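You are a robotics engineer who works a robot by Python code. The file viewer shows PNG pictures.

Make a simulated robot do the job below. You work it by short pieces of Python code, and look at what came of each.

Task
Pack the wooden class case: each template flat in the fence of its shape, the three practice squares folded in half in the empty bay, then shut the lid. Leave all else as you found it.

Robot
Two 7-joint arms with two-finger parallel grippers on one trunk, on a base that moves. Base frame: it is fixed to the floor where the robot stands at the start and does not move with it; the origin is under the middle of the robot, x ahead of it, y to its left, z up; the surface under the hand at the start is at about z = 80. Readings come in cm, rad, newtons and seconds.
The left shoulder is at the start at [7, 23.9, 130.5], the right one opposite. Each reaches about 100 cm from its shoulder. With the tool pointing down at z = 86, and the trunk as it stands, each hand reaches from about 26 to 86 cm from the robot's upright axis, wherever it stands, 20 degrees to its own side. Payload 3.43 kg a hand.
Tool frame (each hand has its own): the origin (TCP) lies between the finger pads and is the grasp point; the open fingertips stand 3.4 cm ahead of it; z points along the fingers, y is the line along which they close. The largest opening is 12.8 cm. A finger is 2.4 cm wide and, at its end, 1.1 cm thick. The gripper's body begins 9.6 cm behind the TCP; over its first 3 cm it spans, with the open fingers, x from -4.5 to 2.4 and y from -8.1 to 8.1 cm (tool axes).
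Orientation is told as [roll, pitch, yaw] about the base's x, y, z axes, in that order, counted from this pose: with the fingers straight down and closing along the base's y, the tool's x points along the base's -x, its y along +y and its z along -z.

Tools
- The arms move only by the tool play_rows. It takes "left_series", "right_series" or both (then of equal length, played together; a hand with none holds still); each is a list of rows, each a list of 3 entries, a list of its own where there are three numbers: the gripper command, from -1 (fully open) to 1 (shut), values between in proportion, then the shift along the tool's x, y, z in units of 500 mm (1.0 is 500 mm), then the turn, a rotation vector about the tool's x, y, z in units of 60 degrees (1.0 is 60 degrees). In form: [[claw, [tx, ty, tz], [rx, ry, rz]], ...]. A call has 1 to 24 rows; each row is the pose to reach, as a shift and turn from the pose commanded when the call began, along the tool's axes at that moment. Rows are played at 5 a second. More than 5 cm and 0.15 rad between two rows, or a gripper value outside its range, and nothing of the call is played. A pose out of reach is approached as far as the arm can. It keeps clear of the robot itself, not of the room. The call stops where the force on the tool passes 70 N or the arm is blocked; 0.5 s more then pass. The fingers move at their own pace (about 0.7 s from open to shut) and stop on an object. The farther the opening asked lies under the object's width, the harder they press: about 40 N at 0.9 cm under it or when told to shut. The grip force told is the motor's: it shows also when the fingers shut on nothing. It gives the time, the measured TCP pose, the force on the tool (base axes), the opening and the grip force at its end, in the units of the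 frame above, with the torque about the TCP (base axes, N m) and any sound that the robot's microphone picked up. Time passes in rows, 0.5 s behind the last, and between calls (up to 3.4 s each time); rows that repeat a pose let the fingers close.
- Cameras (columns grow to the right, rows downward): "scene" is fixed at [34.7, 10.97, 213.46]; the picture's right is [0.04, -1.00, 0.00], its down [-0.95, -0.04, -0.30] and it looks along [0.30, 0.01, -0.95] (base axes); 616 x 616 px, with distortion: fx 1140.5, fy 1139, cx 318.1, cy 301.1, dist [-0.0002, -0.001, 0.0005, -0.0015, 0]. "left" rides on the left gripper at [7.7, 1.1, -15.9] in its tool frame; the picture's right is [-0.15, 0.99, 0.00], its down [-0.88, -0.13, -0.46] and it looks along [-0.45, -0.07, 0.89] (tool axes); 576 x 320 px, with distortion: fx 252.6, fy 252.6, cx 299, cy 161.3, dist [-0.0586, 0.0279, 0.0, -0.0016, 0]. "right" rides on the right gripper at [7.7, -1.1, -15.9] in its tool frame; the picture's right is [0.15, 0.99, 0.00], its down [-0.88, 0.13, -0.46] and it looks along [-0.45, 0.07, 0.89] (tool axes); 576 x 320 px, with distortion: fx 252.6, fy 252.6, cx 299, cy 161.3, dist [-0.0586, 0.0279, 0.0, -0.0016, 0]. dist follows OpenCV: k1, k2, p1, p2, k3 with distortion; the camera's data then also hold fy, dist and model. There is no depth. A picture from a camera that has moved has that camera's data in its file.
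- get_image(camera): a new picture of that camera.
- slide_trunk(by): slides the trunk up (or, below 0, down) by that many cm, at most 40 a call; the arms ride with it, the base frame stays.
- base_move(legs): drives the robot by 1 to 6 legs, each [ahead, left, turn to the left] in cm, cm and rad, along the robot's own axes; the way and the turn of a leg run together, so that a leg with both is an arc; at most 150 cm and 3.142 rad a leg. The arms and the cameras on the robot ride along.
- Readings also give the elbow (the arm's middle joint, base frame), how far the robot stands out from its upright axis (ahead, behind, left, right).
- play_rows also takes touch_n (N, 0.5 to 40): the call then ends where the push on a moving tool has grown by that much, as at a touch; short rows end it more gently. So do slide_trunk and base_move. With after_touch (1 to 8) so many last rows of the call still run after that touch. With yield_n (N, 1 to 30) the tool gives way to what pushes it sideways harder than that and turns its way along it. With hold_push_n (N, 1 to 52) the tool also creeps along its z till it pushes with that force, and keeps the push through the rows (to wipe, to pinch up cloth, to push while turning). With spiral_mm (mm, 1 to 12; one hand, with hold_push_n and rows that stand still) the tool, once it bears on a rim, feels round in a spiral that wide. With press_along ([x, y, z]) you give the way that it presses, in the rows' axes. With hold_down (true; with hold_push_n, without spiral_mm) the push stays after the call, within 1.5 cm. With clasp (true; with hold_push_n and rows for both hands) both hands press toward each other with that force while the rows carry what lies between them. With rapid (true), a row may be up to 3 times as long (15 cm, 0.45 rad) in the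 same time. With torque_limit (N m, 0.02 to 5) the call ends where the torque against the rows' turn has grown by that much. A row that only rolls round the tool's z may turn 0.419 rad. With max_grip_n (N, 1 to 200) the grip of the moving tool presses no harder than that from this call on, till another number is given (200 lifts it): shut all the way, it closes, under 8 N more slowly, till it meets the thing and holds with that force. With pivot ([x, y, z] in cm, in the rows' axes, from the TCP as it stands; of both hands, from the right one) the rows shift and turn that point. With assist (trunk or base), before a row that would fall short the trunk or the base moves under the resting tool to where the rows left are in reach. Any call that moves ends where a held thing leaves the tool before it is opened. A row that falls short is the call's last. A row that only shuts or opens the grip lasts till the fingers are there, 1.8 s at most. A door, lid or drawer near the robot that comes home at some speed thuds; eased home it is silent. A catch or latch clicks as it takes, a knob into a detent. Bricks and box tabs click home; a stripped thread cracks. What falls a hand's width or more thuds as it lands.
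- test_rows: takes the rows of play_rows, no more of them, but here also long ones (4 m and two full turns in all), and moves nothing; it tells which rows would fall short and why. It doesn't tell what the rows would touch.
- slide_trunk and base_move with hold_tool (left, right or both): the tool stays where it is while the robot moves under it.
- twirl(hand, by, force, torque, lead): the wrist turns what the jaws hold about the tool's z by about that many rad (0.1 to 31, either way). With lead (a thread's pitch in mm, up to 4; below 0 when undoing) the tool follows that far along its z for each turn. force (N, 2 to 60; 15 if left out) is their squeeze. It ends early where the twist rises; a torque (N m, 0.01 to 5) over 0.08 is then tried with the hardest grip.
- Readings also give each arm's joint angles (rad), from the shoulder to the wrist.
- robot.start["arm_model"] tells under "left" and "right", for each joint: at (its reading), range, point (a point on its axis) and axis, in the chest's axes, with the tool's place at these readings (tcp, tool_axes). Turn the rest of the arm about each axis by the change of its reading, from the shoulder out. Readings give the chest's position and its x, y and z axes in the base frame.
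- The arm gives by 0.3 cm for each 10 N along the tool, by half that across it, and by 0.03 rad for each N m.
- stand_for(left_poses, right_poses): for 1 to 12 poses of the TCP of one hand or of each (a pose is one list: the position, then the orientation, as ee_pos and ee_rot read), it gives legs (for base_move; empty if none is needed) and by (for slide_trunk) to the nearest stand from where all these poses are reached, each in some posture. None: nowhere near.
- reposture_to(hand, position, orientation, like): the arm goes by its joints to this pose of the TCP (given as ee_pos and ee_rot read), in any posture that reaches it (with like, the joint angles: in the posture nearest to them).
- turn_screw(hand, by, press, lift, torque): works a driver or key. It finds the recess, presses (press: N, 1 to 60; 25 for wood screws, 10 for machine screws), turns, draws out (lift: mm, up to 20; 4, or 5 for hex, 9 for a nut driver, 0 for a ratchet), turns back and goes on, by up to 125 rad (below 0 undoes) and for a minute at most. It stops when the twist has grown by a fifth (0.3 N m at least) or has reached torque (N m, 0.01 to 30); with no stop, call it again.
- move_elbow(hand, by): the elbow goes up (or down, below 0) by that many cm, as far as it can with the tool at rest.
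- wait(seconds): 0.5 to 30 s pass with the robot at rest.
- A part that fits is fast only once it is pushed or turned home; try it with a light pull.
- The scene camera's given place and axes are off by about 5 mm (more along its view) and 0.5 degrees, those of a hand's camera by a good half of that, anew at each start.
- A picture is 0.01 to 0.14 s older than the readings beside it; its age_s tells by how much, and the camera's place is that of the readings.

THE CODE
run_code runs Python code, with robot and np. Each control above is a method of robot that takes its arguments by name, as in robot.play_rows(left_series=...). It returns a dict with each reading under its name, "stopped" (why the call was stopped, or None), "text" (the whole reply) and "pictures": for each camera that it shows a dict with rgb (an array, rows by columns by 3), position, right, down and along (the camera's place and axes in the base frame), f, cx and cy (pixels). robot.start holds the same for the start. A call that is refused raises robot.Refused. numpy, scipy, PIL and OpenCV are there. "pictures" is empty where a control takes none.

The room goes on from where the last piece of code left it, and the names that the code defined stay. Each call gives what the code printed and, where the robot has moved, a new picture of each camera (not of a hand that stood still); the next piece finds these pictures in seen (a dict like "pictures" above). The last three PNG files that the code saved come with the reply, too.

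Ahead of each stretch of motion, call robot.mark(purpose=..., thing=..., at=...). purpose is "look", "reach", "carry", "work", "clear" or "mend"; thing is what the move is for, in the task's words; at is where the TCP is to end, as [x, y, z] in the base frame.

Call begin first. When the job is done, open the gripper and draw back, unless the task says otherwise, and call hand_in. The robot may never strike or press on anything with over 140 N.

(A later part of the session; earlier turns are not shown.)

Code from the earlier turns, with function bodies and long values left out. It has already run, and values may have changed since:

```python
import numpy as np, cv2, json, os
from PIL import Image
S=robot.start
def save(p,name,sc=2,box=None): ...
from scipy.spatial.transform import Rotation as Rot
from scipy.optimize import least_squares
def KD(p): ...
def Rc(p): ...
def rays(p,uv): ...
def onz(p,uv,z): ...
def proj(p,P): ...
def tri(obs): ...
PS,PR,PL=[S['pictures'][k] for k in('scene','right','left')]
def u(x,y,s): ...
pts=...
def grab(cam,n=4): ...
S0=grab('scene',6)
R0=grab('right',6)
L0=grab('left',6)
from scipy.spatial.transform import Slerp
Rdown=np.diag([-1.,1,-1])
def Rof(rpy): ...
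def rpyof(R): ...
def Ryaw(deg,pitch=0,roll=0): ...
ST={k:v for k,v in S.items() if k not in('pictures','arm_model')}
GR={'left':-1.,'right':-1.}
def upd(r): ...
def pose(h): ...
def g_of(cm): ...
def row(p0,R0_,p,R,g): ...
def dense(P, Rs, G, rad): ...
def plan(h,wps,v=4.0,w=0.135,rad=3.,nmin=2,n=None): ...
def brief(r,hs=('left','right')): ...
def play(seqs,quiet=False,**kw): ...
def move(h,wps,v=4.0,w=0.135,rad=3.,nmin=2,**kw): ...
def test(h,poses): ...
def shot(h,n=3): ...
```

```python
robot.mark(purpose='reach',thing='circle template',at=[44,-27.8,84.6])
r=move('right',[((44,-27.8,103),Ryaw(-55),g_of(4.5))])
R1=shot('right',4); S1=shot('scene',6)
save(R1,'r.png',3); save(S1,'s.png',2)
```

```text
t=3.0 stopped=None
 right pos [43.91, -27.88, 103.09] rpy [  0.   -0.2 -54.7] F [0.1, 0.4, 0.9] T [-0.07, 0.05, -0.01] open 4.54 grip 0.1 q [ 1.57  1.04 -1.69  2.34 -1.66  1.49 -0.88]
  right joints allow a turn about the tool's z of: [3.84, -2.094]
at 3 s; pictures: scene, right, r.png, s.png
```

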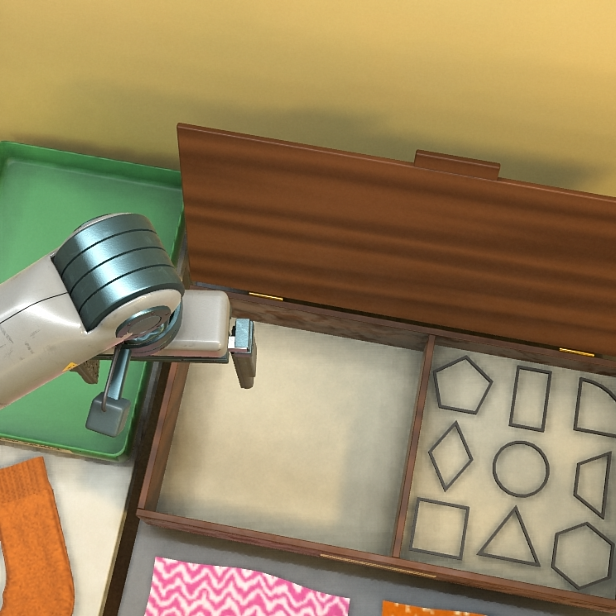

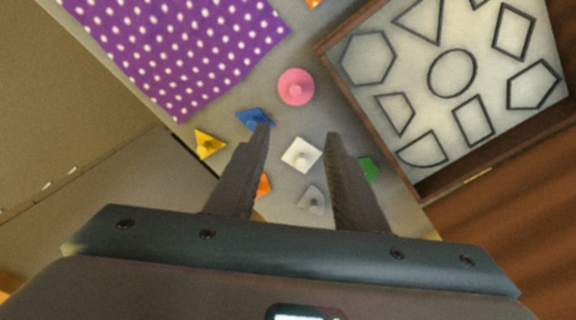

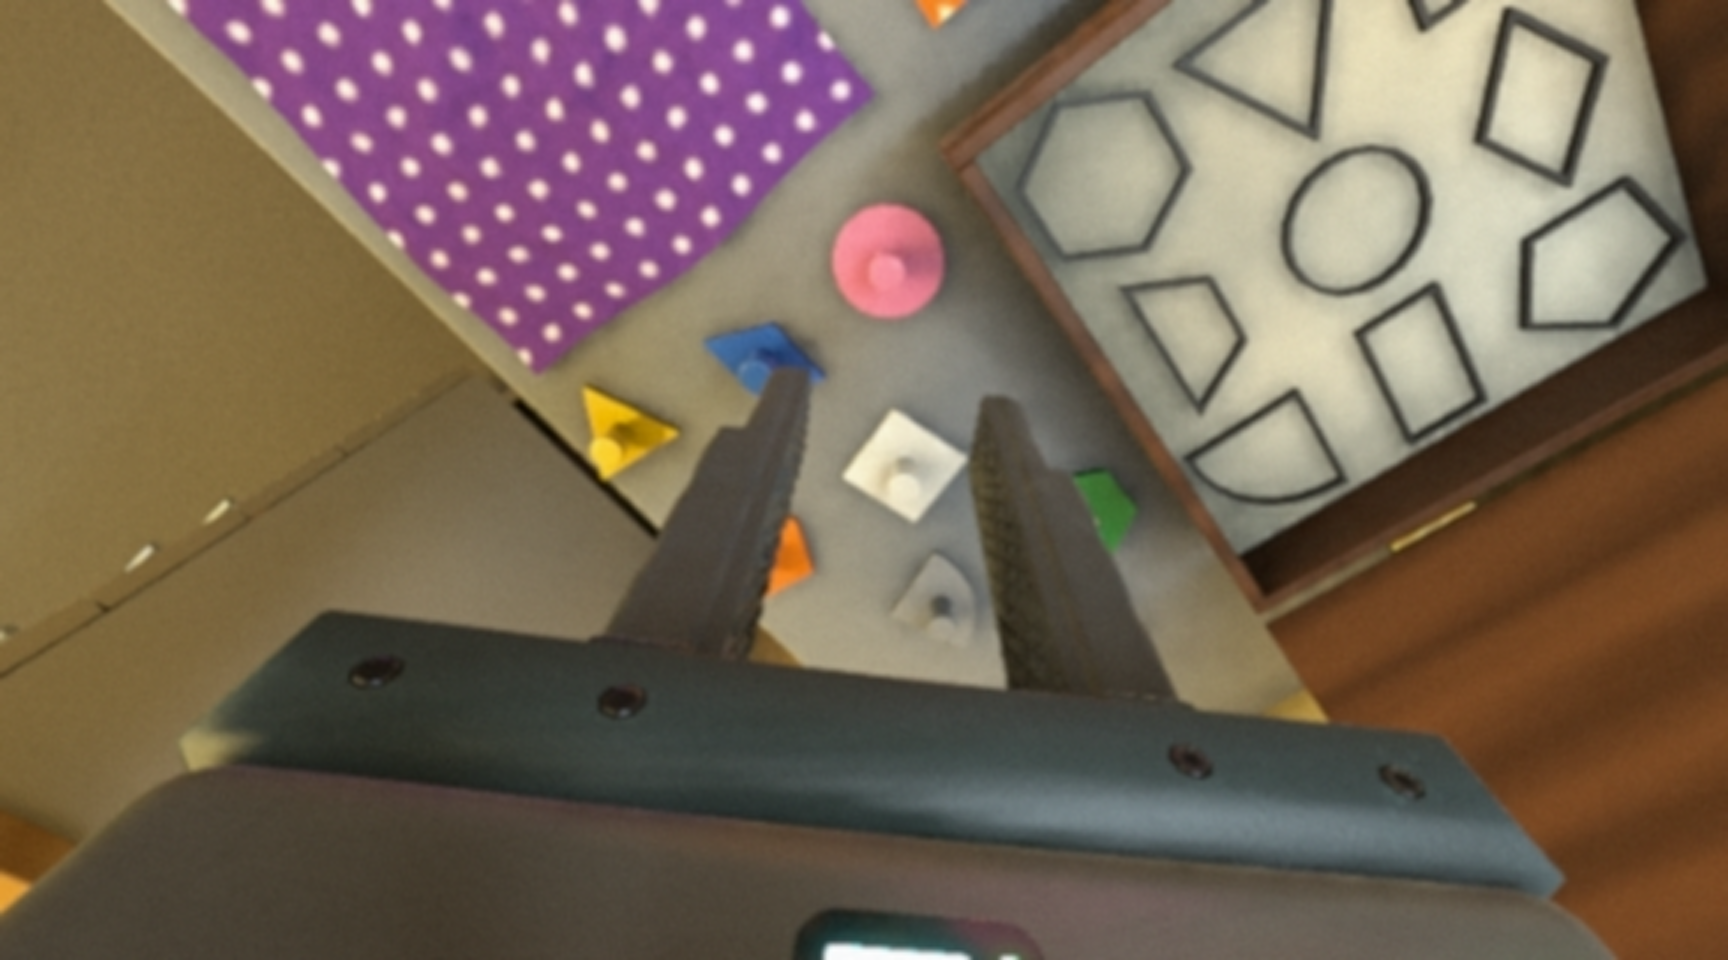

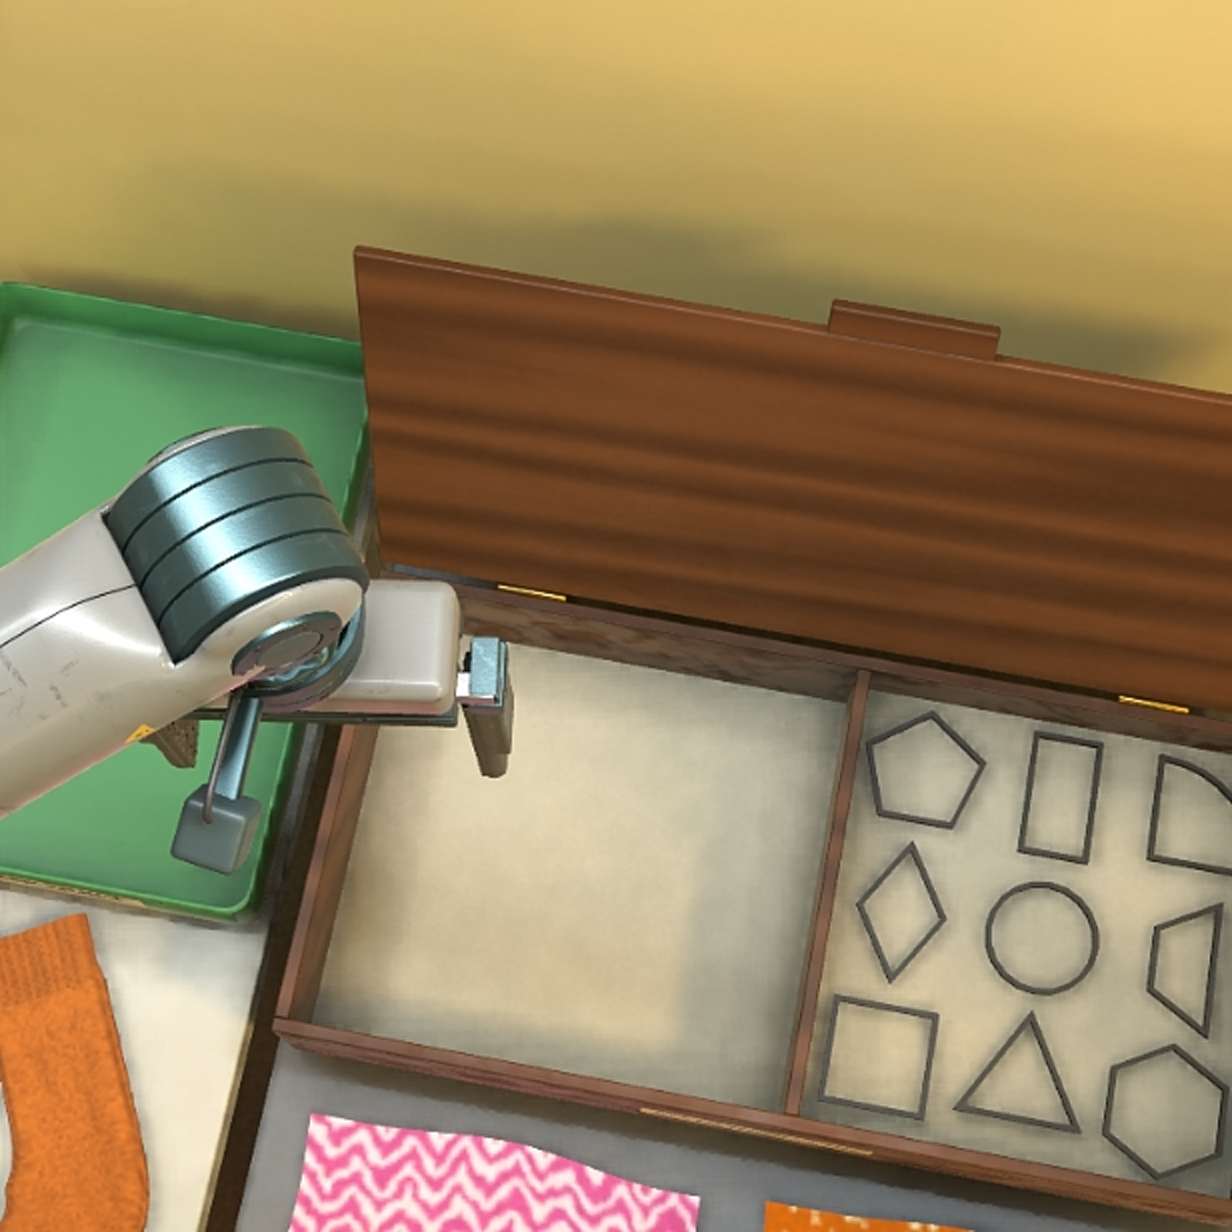

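```python
from scipy.ndimage import map_coordinates, gaussian_filter1d
def sp(x,y): return ((x+.5)/5-.5+380,(y+.5)/5-.5+330)
ini={'pent':[(430,135),(557,260),(478,414),(300,382),(270,211)],
'rect':[(692,185),(852,213),(815,502),(651,474)],
'rhomb':[(380,463),(459,647),(328,797),(247,611)],
'square':[(194,844),(440,891),(404,1143),(152,1096)],
'tri':[(680,888),(792,1174),(494,1118)],
'trap':[(992,671),(1152,616),(1113,933),(975,822)],
'hex':[(1034,968),(1166,1076),(1150,1234),(995,1292),(863,1183),(883,1023)]}
FEN={k:np.array([onz(S1,sp(*q),84.1)[:2] for q in v]).ravel() for k,v in ini.items()}
c=onz(S1,sp(705,695),84.1); FEN['circle']=np.array([c[0],c[1],3.1])
c=onz(S1,sp(974,493),84.1); FEN['quart']=np.array([c[0],c[1],5.9,np.radians(-8.6)])
def outline(k,par,step=.35,trim=.35):
    # sample points and tangents of a shape
    pts=[];tn=[]
    def seg(a,b):
        L=np.linalg.norm(b-a); n=max(2,int(round((L-2*trim)/step))) if step>0 else -step
        for t in np.linspace(trim/L,1-trim/L,n): pts.append(a+(b-a)*t); tn.append((b-a)/L)
    def arc(c,r,a0,a1,n):
        for a in np.linspace(a0,a1,n):
            pts.append(c+r*np.array([np.cos(a),np.sin(a)])); tn.append(np.sign(a1-a0)*np.array([-np.sin(a),np.cos(a)]))
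    if k=='circle': arc(par[:2],par[2],0,-2*np.pi*35/36,36)
    elif k=='quart':
        c=par[:2]; r=par[2]; a=par[3]; e1=np.array([np.cos(a),np.sin(a)]); e2=np.array([np.sin(a),-np.cos(a)])
        seg(c,c+r*e1); arc(c,r,a-.08,a-np.pi/2+.08,16); seg(c+r*e2,c)
    else:
        V=par.reshape(-1,2)
        for i in range(len(V)): seg(V[i],V[(i+1)%len(V)])
    return np.array(pts),np.array(tn)
CAL={'scene':np.zeros(6),'right':np.zeros(6),'left':np.zeros(6)}
def cal(p,c=None,e=None):
    c=CAL[p['cam']] if c is None else c
    q=dict(p); R=Rc(p); o=np.array(p['position'])+R@c[:3]; R=R@Rot.from_rotvec(c[3:]).as_matrix()
    if e is not None:
        dR=Rot.from_rotvec(e[3:]).as_matrix(); o=p['tp']+dR@(o-p['tp'])+e[:3]; R=dR@R
    q['position']=o; q['right'],q['down'],q['along']=R.T
    return q
def gray(p): return p['f32']@np.array([.33,.34,.33],np.float32)
def ridge(p,q,P,T,W):
    g=gray(p); uv=proj(q,P); t=proj(q,P+.05*T)-uv; t/=np.linalg.norm(t,axis=1,keepdims=True); n=np.c_[-t[:,1],t[:,0]]
    s=np.arange(-W-3,W+3.01,.25); out=[]
    H,Wd=g.shape
    for i in range(len(P)):
        xy=uv[i]+s[:,None]*n[i]
        if xy.min()<0 or xy[:,0].max()>Wd-1 or xy[:,1].max()>H-1: continue
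        pr=np.mean([map_coordinates(g,[xy[:,1]+d*t[i,1],xy[:,0]+d*t[i,0]],order=1) for d in(-.7,0,.7)],0)
        wpx=.13*q['f']/np.linalg.norm(P[i]-q['position'])
        d2=gaussian_filter1d(pr,4*max(1.,wpx*.9),order=2,mode='nearest'); m=np.abs(s)<=W
        j=np.argmax(np.where(m,d2,-1e9))
        if j<1 or j>=len(s)-1 or not(m[j-1] and m[j+1]): continue
        k=int(4*(1.5+wpx*1.2)); l=pr[max(0,j-k)]; r_=pr[min(len(s)-1,j+k)]
        if min(l,r_)-pr[j]<18 or abs(l-r_)>.6*(max(l,r_)-pr[j]): continue
        off=.5*(d2[j-1]-d2[j+1])/(d2[j-1]-2*d2[j]+d2[j+1])
        out.append((i,*(uv[i]+(s[j]+off*.25)*n[i]),*n[i]))
    return np.array(out).reshape(-1,5)
ZF=84.05
VIEWS=[S1,R0,L0,R1]
def fen3(F,z):
    P=[];T=[]
    for k,v in F.items():
        a,b=outline(k,v,step=-8); P.append(a);T.append(b)
    P=np.vstack(P);T=np.vstack(T)
    return np.c_[P,np.full(len(P),z)],np.c_[T,np.zeros(len(T))]
def bundle(Ws=(4,2.5,2)):
    global ZF
    keys=list(FEN); cams=['scene','right','left']; hv=[i for i,p in enumerate(VIEWS) if p['cam']!='scene']
    def unpack(x):
        i=0;F={}
        for k in keys: F[k]=x[i:i+len(FEN[k])]; i+=len(FEN[k])
        z=x[i]; i+=1; C={}
        for c in cams: C[c]=x[i:i+6]; i+=6
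        E={}
        for j in hv: E[j]=x[i:i+6]; i+=6
        return F,z,C,E
    x=np.concatenate([FEN[k] for k in keys]+[[ZF]]+[CAL[c] for c in cams]+[VIEWS[j].get('err',np.zeros(6)) for j in hv])
    for W in Ws:
        F,z,C,E=unpack(x); P,T=fen3(F,z)
        obs=[ridge(p,cal(p,C[p['cam']],E.get(j)),P,T,W) for j,p in enumerate(VIEWS)]
        def res(x,det=False):
            F,z,C,E=unpack(x); P,T=fen3(F,z); rs=[]
            for j,p in enumerate(VIEWS):
                o=obs[j]; q=cal(p,C[p['cam']],E.get(j))
                rs.append(((proj(q,P[o[:,0].astype(int)])-o[:,1:3])*o[:,3:5]).sum(1))
            if det: return rs
            pr=[C['scene']/np.array([.4,.4,.8,.007,.007,.007])]+[C[c]/np.array([.2,.2,.3,.004,.004,.004]) for c in cams[1:]]+[E[j]/np.array([.05,.05,.05,.0008,.0008,.0008]) for j in hv]
            rr=np.concatenate(rs)/.4; rr=np.sign(rr)*np.sqrt(np.log1p(rr**2))
            return np.concatenate([rr]+pr)
        s=least_squares(res,x,x_scale='jac',max_nfev=25); x=s.x
        print(W,[(len(r),round(float(np.median(np.abs(r))),2)) for r in res(x,True)])
    F,z,C,E=unpack(x); FEN.update(F); ZF=z; CAL.update(C)
    for j in hv: VIEWS[j]['err']=E[j]
    print('z',z); 
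    for c in cams: print(c,C[c][:3],np.degrees(C[c][3:]))
    for j in hv: print(j,E[j][:3],np.degrees(E[j][3:]))
bundle((5,3,2))
def overlay(p,items,name,sc=3,box=None,q=None):
    q=q or cal(p,None,p.get('err')); im=p['rgb']; x0=y0=0
    if box: im=im[box[1]:box[3],box[0]:box[2]]; x0,y0=box[:2]
    im=cv2.resize(im,None,fx=sc,fy=sc,interpolation=cv2.INTER_CUBIC)
    for P,col in items:
        for a in proj(q,np.array(P).reshape(-1,3)):
            if np.all(np.abs(a)<3000): cv2.circle(im,(int(((a[0]-x0+.5)*sc-.5)*8),int(((a[1]-y0+.5)*sc-.5)*8)),12,col,-1,cv2.LINE_AA,3)
    Image.fromarray(im).save(name)
P,T=fen3(FEN,ZF)
overlay(R1,[(P,(255,0,0))],'a.png',3)
for k,v in FEN.items():
    if k in('circle','quart'): print(k,v)
    else:
        V=v.reshape(-1,2); d=np.roll(V,-1,0)-V
        print(k,V.mean(0),np.linalg.norm(d,axis=1),np.degrees(np.arctan2(d[:,1],d[:,0])))
```

```text
5 [(241, 0.12), (245, 0.06), (229, 0.06), (216, 0.08)]
3 [(245, 0.13), (244, 0.06), (239, 0.05), (219, 0.06)]
2 [(245, 0.13), (243, 0.06), (241, 0.05), (218, 0.06)]
z 84.2129722537041
scene [ 0.18 -0.02 -0.66] [-0.14  0.    0.11]
right [ 0.33 -0.08  0.05] [ 0.22 -0.23 -0.04]
left [-0.13  0.01 -0.02] [-0.05  0.04 -0.09]
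1 [-0.01  0.01  0.02] [0.01 0.   0.  ]
2 [-0.   -0.01  0.  ] [ 0. -0.  0.]
3 [ 0.01  0.   -0.02] [-0.01  0.02 -0.01]
pent [65.81 -4.79] [4.18 4.15 4.28 4.39 3.56] [-134.97  153.39   81.65    0.22  -62.4 ]
rect [ 64.54 -12.68] [3.74 6.98 3.75 6.95] [-98.44 171.23  81.17  -8.85]
rhomb [57.5  -3.44] [4.61 4.62 4.62 4.62] [-156.89  139.83   23.09  -40.29]
square [49.26 -2.19] [5.66 5.65 5.65 5.67] [-98.85 171.13  81.33  -8.71]
tri [ 48.06 -10.17] [6.64 6.63 6.62] [-158.67   81.18  -38.65]
trap [ 55.08 -19.41] [3.87 7.4  3.89 3.52] [-68.88 171.42  51.18  -8.54]
hex [ 46.84 -18.15] [3.66 3.62 3.69 3.57 3.64 3.6 ] [-128.69  171.06  110.57   50.58   -9.01  -68.78]
circle [ 56.3  -11.43   3.05]
quart [ 61.15 -17.74   6.04  -0.15]
at 3 s; pictures: a.png
```

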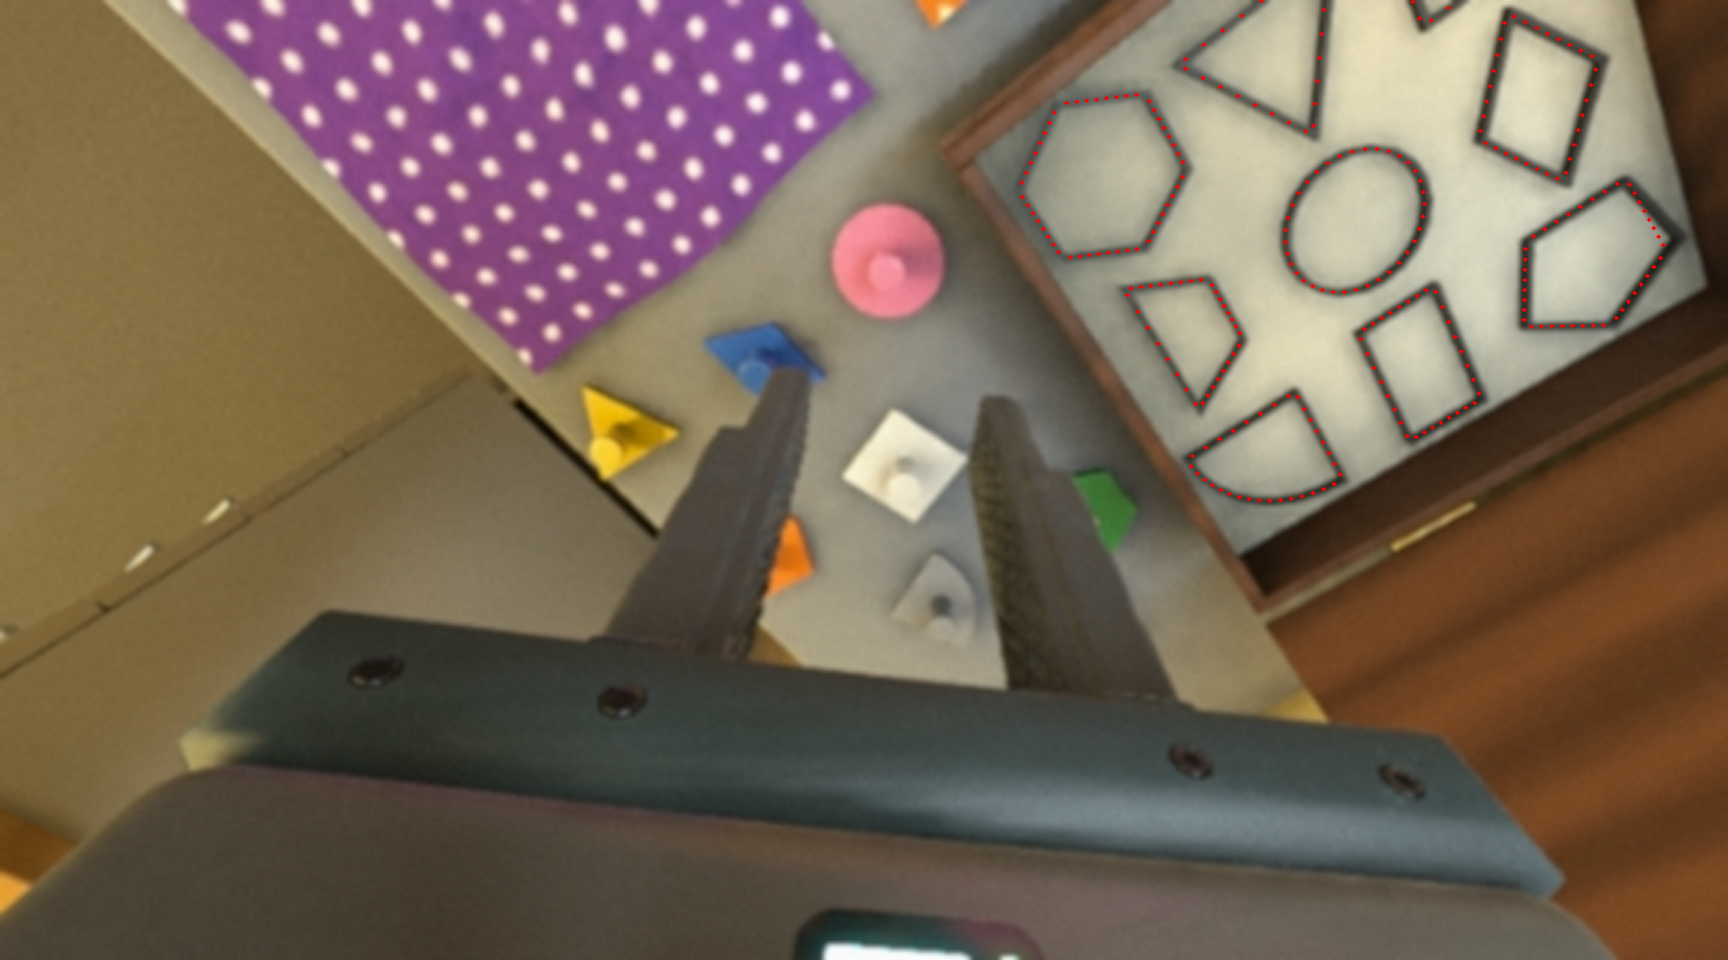

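```python
FEN['pent']=np.array([onz(cal(S1),sp(*q),ZF)[:2] for q in ini['pent']]).ravel()
bundle((2.5,2))
for k in ('pent',):
    V=FEN[k].reshape(-1,2); d=np.roll(V,-1,0)-V
    print(k,V.mean(0),np.linalg.norm(d,axis=1),np.degrees(np.arctan2(d[:,1],d[:,0])))
def C(p): return cal(p,None,p.get('err'))
for nm,a,b in [('sq1',(640,85),(893,409)),('sq2',(718,85),(968,459)),('sq3',(723,168),(914,522)),('sq4',(649,169),(843,475)),('sq knob',(671,128),(902,486)),('grey knob',(594,244),(940,626)),('pink knob',(805,1),(887,270))]:
    print(nm,*tri([(C(R0),u(*a,3)),(C(R1),u(*b,3))]))
print('pink',tri([(C(S1),u(311,1114,2)),(C(R0),u(1612,187,3))]))
print('bay floor near-left',tri([(C(S1),u(505,645,2)),(C(L0),u(870,441,3))]))
print('bay floor far-left',tri([(C(R0),u(1392,538,3)),(C(L0),u(949,441,3))]))
print('case near R top',tri([(C(R1),u(942,152,3)),(C(R0),u(905,-22,3))]))
print('case far R top',tri([(C(R1),u(1263,610,3)),(C(R0),u(783,404,3))]))
for nm,uv in dict(pur1=(873,96),pur2=(537,373),pur3=(165,0),or2=(938,28),tab=(105,0),tab2=(660,530)).items(): print(nm,onz(C(R1),u(*uv,3),80))
save(R1,'a.png',8,(185,55,335,200))
```

```text
2.5 [(246, 0.13), (244, 0.06), (239, 0.05), (219, 0.06)]
2 [(245, 0.13), (244, 0.06), (239, 0.05), (219, 0.06)]
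z 84.21738230960578
scene [ 0.19 -0.02 -0.64] [-0.14 -0.    0.1 ]
right [ 0.33 -0.08  0.06] [ 0.23 -0.22 -0.04]
left [-0.13  0.02 -0.02] [-0.03  0.03 -0.08]
1 [-0.01  0.01  0.02] [0.01 0.   0.  ]
2 [-0.   -0.01  0.  ] [ 0. -0.  0.]
3 [ 0.01  0.   -0.02] [-0.01  0.02 -0.01]
pent [65.77 -4.75] [4.18 4.14 4.22 4.3  3.81] [-134.97  153.39   81.64    4.09  -62.44]
sq1 [ 49.33 -36.    79.1 ] [array([12.3,  0.9]), array([-8.5, 11. ])]
sq2 [ 48.74 -29.63  92.96] [array([4. , 1.2]), array([-4.2,  3.4])]
sq3 [ 52.03 -32.44  88.42] [array([-9.5, -7.7]), array([13.9, -3.8])]
sq4 [ 55.96 -44.92  60.16] [array([-5.3, -4.5]), array([ 6.7, -1.6])]
sq knob [ 51.71 -35.61  81.91] [array([-0.2, -0.1]), array([ 0.2, -0.1])]
grey knob [ 59.87 -40.77  82.09] [array([-0.3, -0.1]), array([ 0.3, -0.1])]
pink knob [ 43.24 -27.76  81.16] [array([-0.5, -0.2]), array([ 0.5, -0.4])]
pink (array([45.41, 30.03, 79.71]), [array([-0. , -0.4]), array([ 0.1, -0.2])])
bay floor near-left (array([74.26, 20.55, 79.42]), [array([-1.2, -1.7]), array([-0.8, -0.8])])
bay floor far-left (array([75.09, 26.71, 80.09]), [array([ 0. , -0.1]), array([0. , 0.1])])
case near R top (array([ 41.28, -21.93,  82.22]), [array([ 1.3, -1.5]), array([-1.4, -0.2])])
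case far R top (array([ 67.36, -25.92,  88.26]), [array([-0.7,  0.6]), array([0.7, 0.1])])
pur1 [ 37.45 -22.69  80.  ]
pur2 [ 33.37 -45.06  80.  ]
pur3 [ 12.14 -41.43  80.  ]
or2 [ 37.67 -18.67  80.  ]
tab [ 10.35 -43.25  80.  ]
tab2 [ 44.01 -48.47  80.  ]
at 3 s; pictures: a.png
```

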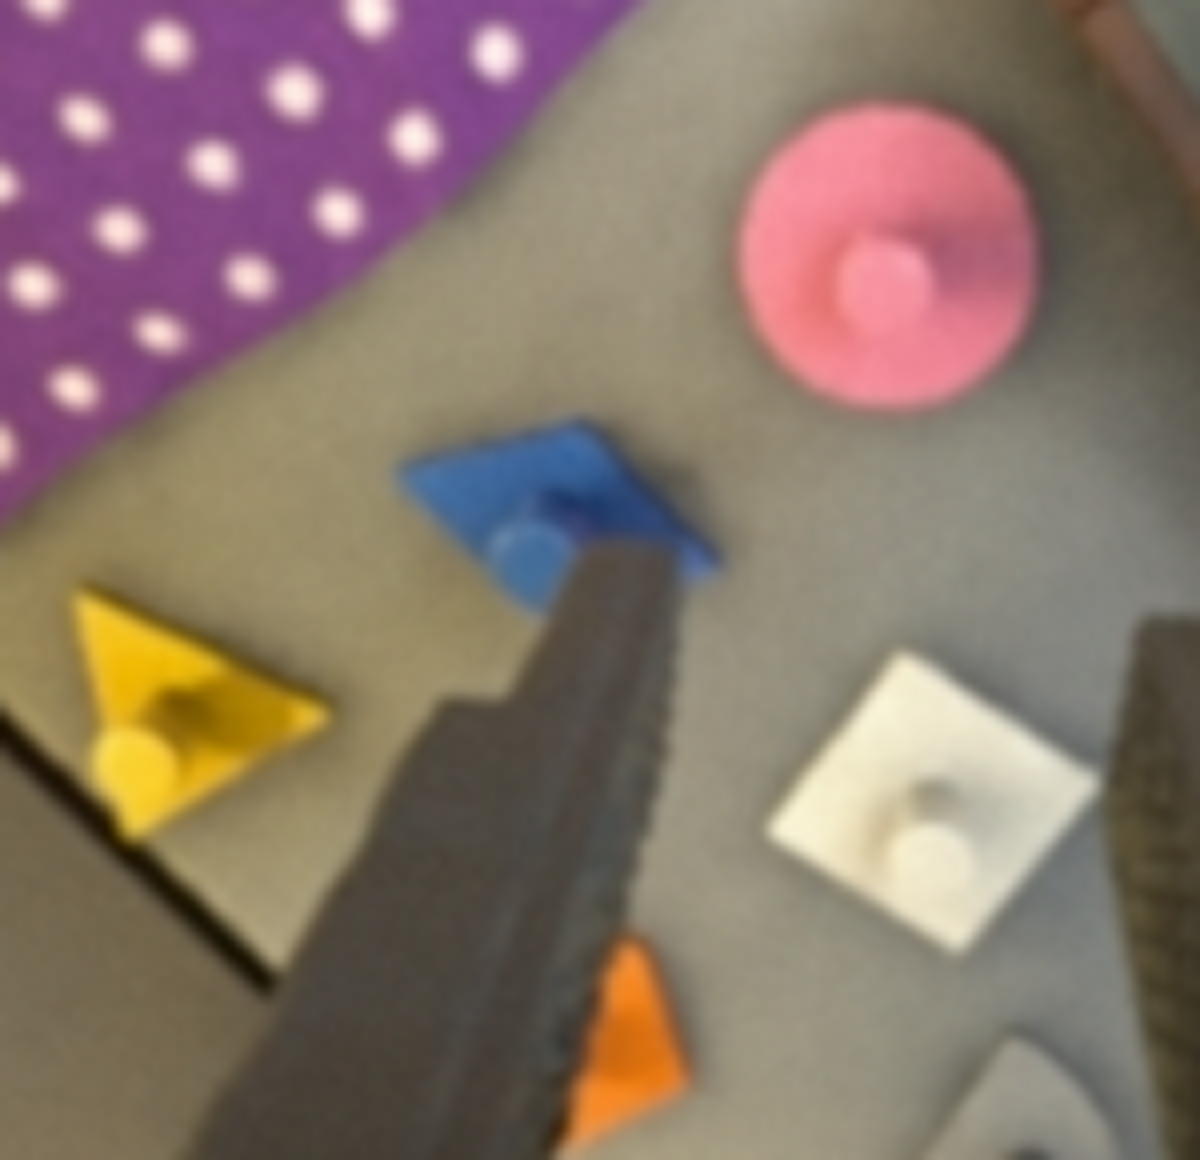

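```python
def rot2(a): return np.array([[np.cos(a),-np.sin(a)],[np.sin(a),np.cos(a)]])
YC=np.radians(-8.8)
# regular pentagon from its good edges
V=FEN['pent'].reshape(-1,2); Rp=4.2/(2*np.sin(np.pi/5))
reg=np.array([rot2(YC-2*np.pi*i/5)@[Rp,0] for i in range(5)])
cp=np.mean([V[i]-reg[i] for i in(0,1,2,3)],0); FEN['pent']=(reg+cp).ravel()
bundle((2.5,2))
V=FEN['pent'].reshape(-1,2); d=np.roll(V,-1,0)-V; print(V.mean(0),np.linalg.norm(d,axis=1),np.degrees(np.arctan2(d[:,1],d[:,0])))
def centroid(V):
    x,y=V.T; x1,y1=np.roll(x,-1),np.roll(y,-1); c=x*y1-x1*y; A=c.sum()/2
    return np.array([((x+x1)*c).sum(),((y+y1)*c).sum()])/(6*A)
def inset(V,m):
    # V clockwise
    n=len(V); out=[]
    for i in range(n):
        a=V[i]-V[i-1]; b=V[(i+1)%n]-V[i]; a=a/np.linalg.norm(a); b=b/np.linalg.norm(b)
        na=np.array([a[1],-a[0]]); nb=np.array([b[1],-b[0]])
        out.append(V[i]+m*(na+nb)/(1+na@nb))
    return np.array(out)
def regp(n,side): 
    R_=side/(2*np.sin(np.pi/n)); return np.array([rot2(-2*np.pi*i/n)@[R_,0] for i in range(n)])
# canonical centre-line shapes in the case's axes (clockwise)
CAN={'pent':regp(5,4.2),'hex':regp(6,3.63),'tri':regp(3,6.63),
 'square':np.array([[1,1],[1,-1],[-1,-1],[-1,1]])*2.83,
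 'rect':np.array([[1,1],[1,-1],[-1,-1],[-1,1]])*[3.482,1.872],
 'rhomb':np.array([[3.93,0],[0,-2.425],[-3.93,0],[0,2.425]]),
 'trap':np.array([[1.76,1.68],[3.70,-1.68],[-3.70,-1.68],[-1.76,1.68]])}
CAN['trap']=CAN['trap']-centroid(inset(CAN['trap'],.35))
def shape(k,m=0.,n=8,trim=.3):
    # outline points, outward normals in the shape's own frame
    if k=='circle':
        a=np.linspace(0,2*np.pi,37)[:-1]; N=np.c_[np.cos(a),np.sin(a)]; return N*(3.05-m),N
    if k=='quart':
        Rq=QR; c0=np.array([-1,1])*(4*Rq/(3*np.pi)); e=QM-m   # true quarter grown by e
        t=np.linspace(trim-e,Rq+e-trim-.1,n); a=np.linspace(-.07,-np.pi/2+.07,2*n); Na=np.c_[np.cos(a),np.sin(a)]
        P=np.vstack([c0+np.c_[t,np.full(n,e)],c0+Na*(Rq+e),c0+np.c_[np.full(n,-e),-t]])
        return P,np.vstack([np.tile([0,1.],(n,1)),Na,np.tile([-1.,0],(n,1))])
    V=inset(CAN[k],m); P=[];N=[]
    for i in range(len(V)):
        a,b=V[i],V[(i+1)%len(V)]; L=np.linalg.norm(b-a); t=(b-a)/L
        for s in np.linspace(trim,L-trim,n): P.append(a+t*s); N.append([-t[1],t[0]])
    return np.array(P),np.array(N)
QM=.35; QR=5.25
def place(P,N,x,y,th,z):
    R=rot2(th); return np.c_[P@R.T+[x,y],np.full(len(P),z)],np.c_[N@R.T,np.zeros(len(N))]
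def edges(p,q,P,N,W,mask=None,thr=6):
    im=p['f32']; uv=proj(q,P); T=np.cross(N,[0,0,1.]) if not isinstance(N,tuple) else N[1]
    if isinstance(N,tuple): N=N[0]
    t=proj(q,P+.05*T)-uv; t/=np.linalg.norm(t,axis=1,keepdims=True); n=np.c_[-t[:,1],t[:,0]]
    n*=np.sign(((proj(q,P+.05*N)-uv)*n).sum(1))[:,None]
    s=np.arange(-W-3,W+3.01,.25); out=[]; H,Wd=im.shape[:2]
    for i in range(len(P)):
        xy=uv[i]+s[:,None]*n[i]
        if xy.min()<0 or xy[:,0].max()>Wd-1 or xy[:,1].max()>H-1: continue
        if mask is not None and mask[np.round(xy[8:-8,1]).astype(int),np.round(xy[8:-8,0]).astype(int)].any(): continue
        pr=np.array([np.mean([map_coordinates(im[...,c],[xy[:,1]+d*t[i,1],xy[:,0]+d*t[i,0]],order=1) for d in(-.7,0,.7)],0) for c in range(3)])
        g=np.linalg.norm(gaussian_filter1d(pr,2.5,axis=1,order=1,mode='nearest'),axis=0)*4
        m=np.abs(s)<=W; j=np.argmax(np.where(m,g,-1))
        if not(m[j-1] and m[j+1]) or g[j]<thr: continue
        off=.5*(g[j-1]-g[j+1])/(g[j-1]-2*g[j]+g[j+1])
        out.append((i,*(uv[i]+(s[j]+off*.25)*n[i]),*n[i]))
    return np.array(out).reshape(-1,5)
def gmask(p):
    # where the hand hides the view (tool-frame boxes)
    m=np.zeros(p['rgb'].shape[:2],np.uint8)
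    if p['cam']=='scene': return m
    q=C(p); o=p.get('open',12.81)/2
    def hull(pts):
        uv=proj(q,p['tp']+np.array(pts)@p['tR'].T); cv2.fillConvexPoly(m,cv2.convexHull(np.round(uv).astype(np.int32)),1)
    for s in(-1,1):
        hull([[x,s*(o+y),z] for z,xs,ys in[(3.5,(-.9,.9),(-.1,.95)),(-1,(-1.3,1.3),(-.1,1.3))] for x in xs for y in ys])
        hull([[x,s*(o+y),z] for z,xs,ys in[(-.2,(-1.3,1.3),(-.1,1.9)),(-9,(-1.5,1.5),(-.1,2.2))] for x in xs for y in ys])
    cv2.fillConvexPoly(m,np.array([[0,200],[110,198],[576,250],[576,320],[0,320]] if p['cam']=='right' else [[0,250],[490,193],[576,193],[576,320],[0,320]],np.int32),1)
    return m
TM={}; ZT=80.1; MT=.35
def fit_t(k,views,x0,free=(0,1,2),Ws=(4,2.5,1.5),show=True):
    x=np.array(list(x0)+[ZT,MT] if len(x0)==3 else x0,float); free=[f for f in free if not(k=='circle' and f==2)]
    ms=[gmask(p) for p in views]
    for W in Ws:
        P,N=place(*shape(k,x[4]),*x[:4]); obs=[edges(p,C(p),P,N,W,m) for p,m in zip(views,ms)]
        def res(y):
            xx=x.copy(); xx[free]=y; P,N=place(*shape(k,xx[4]),*xx[:4])
            return np.concatenate([((proj(C(p),P[o[:,0].astype(int)])-o[:,1:3])*o[:,3:5]).sum(1) for p,o in zip(views,obs) if len(o)])
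        s=least_squares(res,x[free],loss='cauchy',f_scale=.4); x[free]=s.x
    if show: print(k,'xy',x[:2],'th %.1f z %.2f m %.3f'%(np.degrees(x[2]),x[3],x[4]),[len(o) for o in obs],'med %.2f'%np.median(np.abs(s.fun)))
    return x
def guess(k,p,ctr,vert,can_ang,sc=3):
    c=onz(C(p),u(*ctr,sc),ZT)[:2]; v=onz(C(p),u(*vert,sc),ZT)[:2]-c
    return [c[0],c[1],np.arctan2(v[1],v[0])-np.radians(can_ang)]
g={'circle':guess('circle',R1,(888,261),(888,205),0),'square':guess('square',R1,(905,466),(893,409),45),
'tri':guess('tri',R1,(621,434),(678,434),0),'rhomb':guess('rhomb',R1,(765,362),(705,342),0),
'pent':guess('pent',R0,(530,71),(579,76),0),'hex':guess('hex',R0,(745,281),(749,236),0),
'quart':guess('quart',R0,(607,237),(565,208),135),'rect':guess('rect',R0,(560,354),(540,317),-26),
'trap':guess('trap',R0,(680,368),(718,356),-25)}
for k in g: 
    TM[k]=fit_t(k,[R0,R1],g[k],Ws=(4,3,2,1.5))
for k in('circle','square','quart','hex','pent'): fit_t(k,[R0,R1],TM[k],free=(0,1,2,3,4),Ws=(2,1.5))
it=[(place(*shape(k,TM[k][4]),*TM[k][:4])[0],(255,255,255) if k!='square' else (255,0,0)) for k in TM]
overlay(R0,it,'a.png',7,(140,0,300,150)); overlay(R1,it,'b.png',6,(180,50,390,230))
```

```text
2.5 [(246, 0.13), (245, 0.06), (238, 0.05), (218, 0.06)]
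2 [(245, 0.13), (244, 0.06), (240, 0.05), (218, 0.06)]
z 84.21055517600946
scene [ 0.18 -0.02 -0.65] [-0.14  0.    0.11]
right [ 0.33 -0.07  0.05] [ 0.23 -0.23 -0.04]
left [-0.13  0.02 -0.02] [-0.04  0.03 -0.08]
1 [-0.01  0.01  0.02] [0.01 0.   0.  ]
2 [-0.   -0.01  0.  ] [ 0. -0.  0.]
3 [ 0.01  0.   -0.02] [-0.01  0.02 -0.01]
[65.78 -4.75] [4.18 4.15 4.23 4.3  3.8 ] [-134.97  153.39   81.64    3.9   -62.45]
circle xy [ 43.21 -27.71] th 133.3 z 80.10 m 0.350 [18, 36] med 0.28
square xy [ 51.61 -35.41] th 98.9 z 80.10 m 0.350 [32, 31] med 0.46
tri xy [ 38.9  -44.65] th 44.5 z 80.10 m 0.350 [0, 16] med 0.07
rhomb xy [ 41.71 -35.86] th -148.6 z 80.10 m 0.350 [1, 21] med 0.24
pent xy [ 49.57 -45.49] th 93.5 z 80.10 m 0.350 [40, 11] med 0.22
hex xy [ 61.48 -30.55] th 174.5 z 80.10 m 0.350 [48, 13] med 0.17
quart xy [ 59.79 -40.67] th -255.2 z 80.10 m 0.350 [31, 27] med 0.13
rect xy [ 69.07 -44.07] th -125.7 z 80.10 m 0.350 [15, 0] med 0.16
trap xy [ 69.77 -34.5 ] th 153.5 z 80.10 m 0.350 [15, 0] med 0.06
circle xy [ 43.14 -27.75] th 133.3 z 79.95 m 0.266 [18, 36] med 0.07
square xy [ 51.69 -35.47] th 98.3 z 79.85 m 0.244 [32, 29] med 0.06
quart xy [ 59.84 -40.73] th -255.3 z 79.99 m 0.318 [30, 26] med 0.11
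hex xy [ 61.49 -30.58] th 173.9 z 80.02 m 0.302 [48, 13] med 0.17
pent xy [ 49.58 -45.62] th 93.2 z 79.83 m 0.297 [40, 11] med 0.07
at 3 s; pictures: a.png, b.png
```

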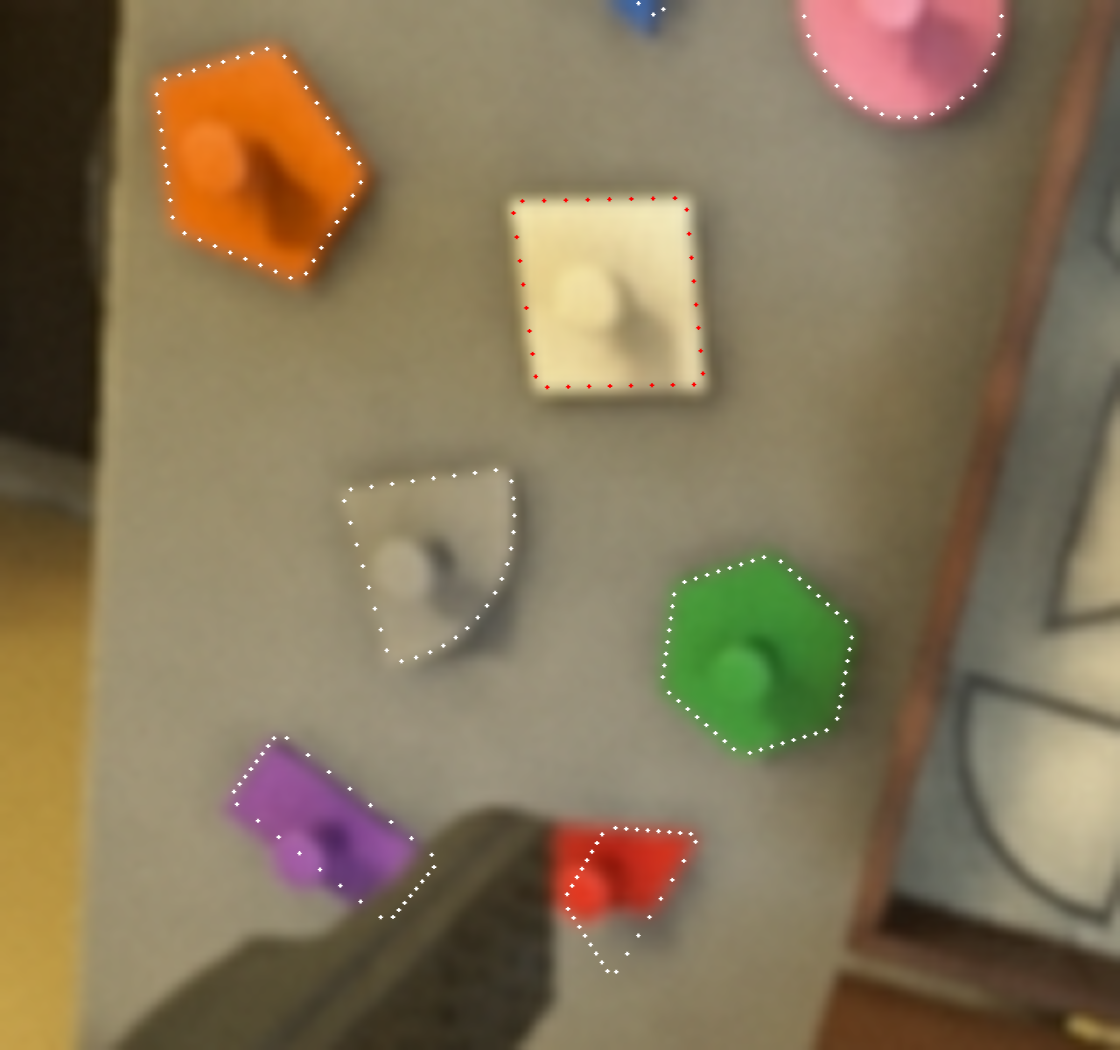

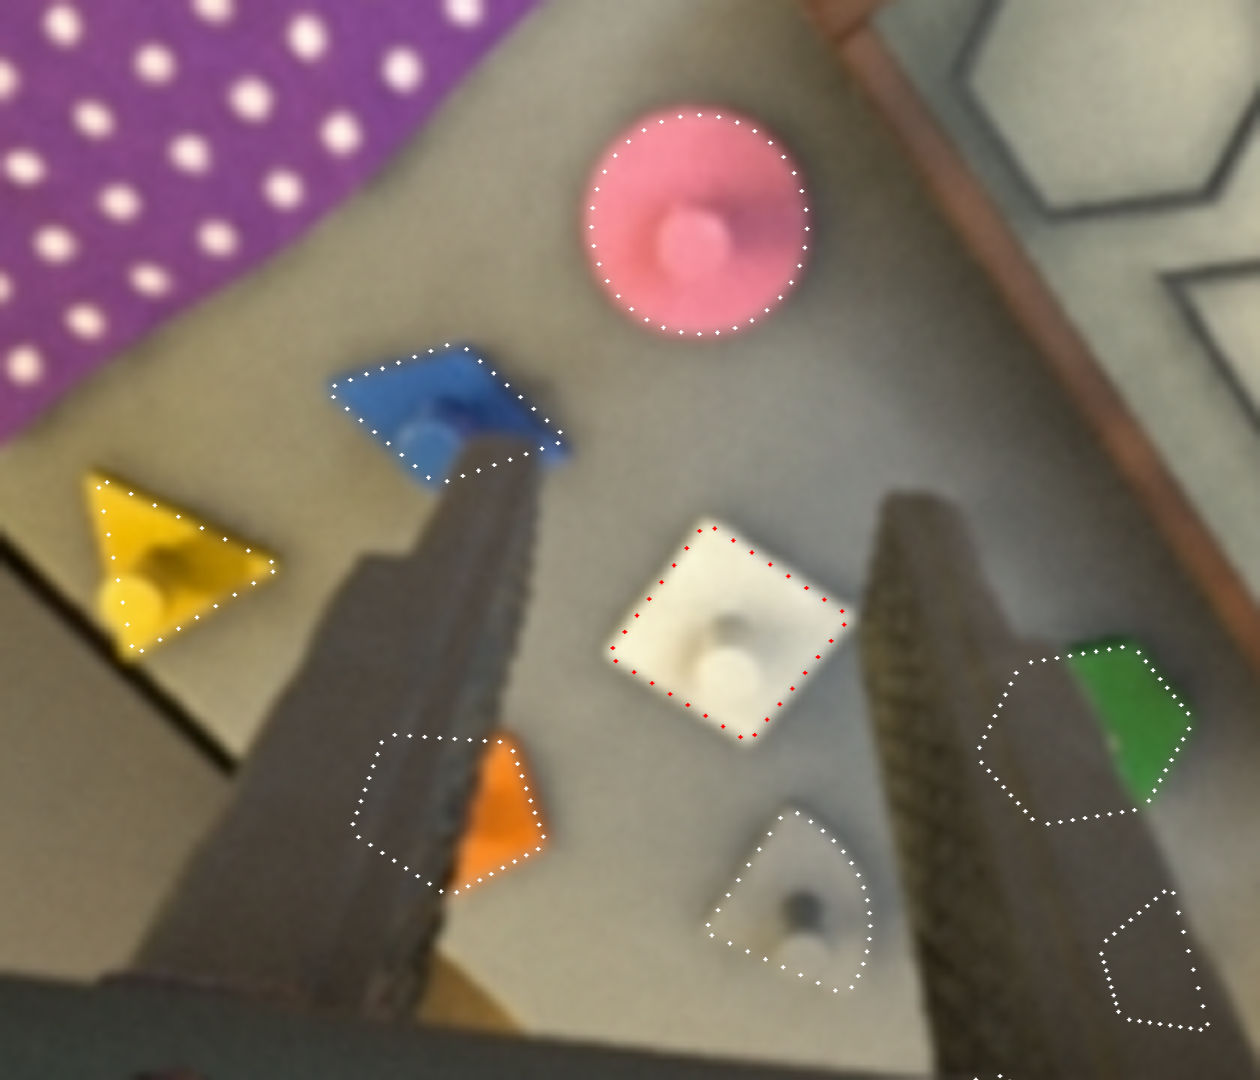

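```python
MT=.28; ZT=79.92
for k in TM: TM[k][3]=ZT; TM[k][4]=MT
x=fit_t('circle',[R1],TM['circle'],Ws=(2,1.5)); TM['circle']=x
r=move('right',[((x[0],x[1],91),Ryaw(-55),g_of(3.6)),((x[0],x[1],84.1),Ryaw(-55),g_of(3.6))],v=3.5)
R2=shot('right',4)
x2=fit_t('circle',[R2],x,Ws=(5,3,1.5))
fit_t('circle',[R0,R1,R2],x2,free=(0,1,3,4),Ws=(2,1.5))
tp,tR=pose('right')
overlay(R2,[(place(*shape('circle',MT),*x2[:4])[0],(255,255,255)),([tp+tR@[0,0,z] for z in(0,1,2,3,3.4)],(0,255,0)),([tp+tR@[a,b*R2['open']/2,3.4] for a in(-1,0,1) for b in(-1,1)],(255,0,0))],'a.png',6,(200,40,400,220))
```

```text
circle xy [ 43.15 -27.75] th 133.3 z 79.92 m 0.280 [36] med 0.10
t=5.1 stopped=None
 right pos [43.09, -27.66, 84.1] rpy [  0.    0.3 -55.2] F [-0.2, 0.3, 0.0] T [-0.05, -0.01, 0.01] open 3.53 grip 0.0 q [ 1.22  0.96 -1.85  2.16 -2.08  1.23 -0.86]
  right joints allow a turn about the tool's z of: [4.014, -2.443]
circle xy [ 43.31 -27.76] th 133.3 z 79.92 m 0.280 [21] med 0.40
circle xy [ 43.14 -27.69] th 133.3 z 80.36 m 0.286 [18, 36, 21] med 0.15
at 5 s; pictures: scene, right, a.png
```

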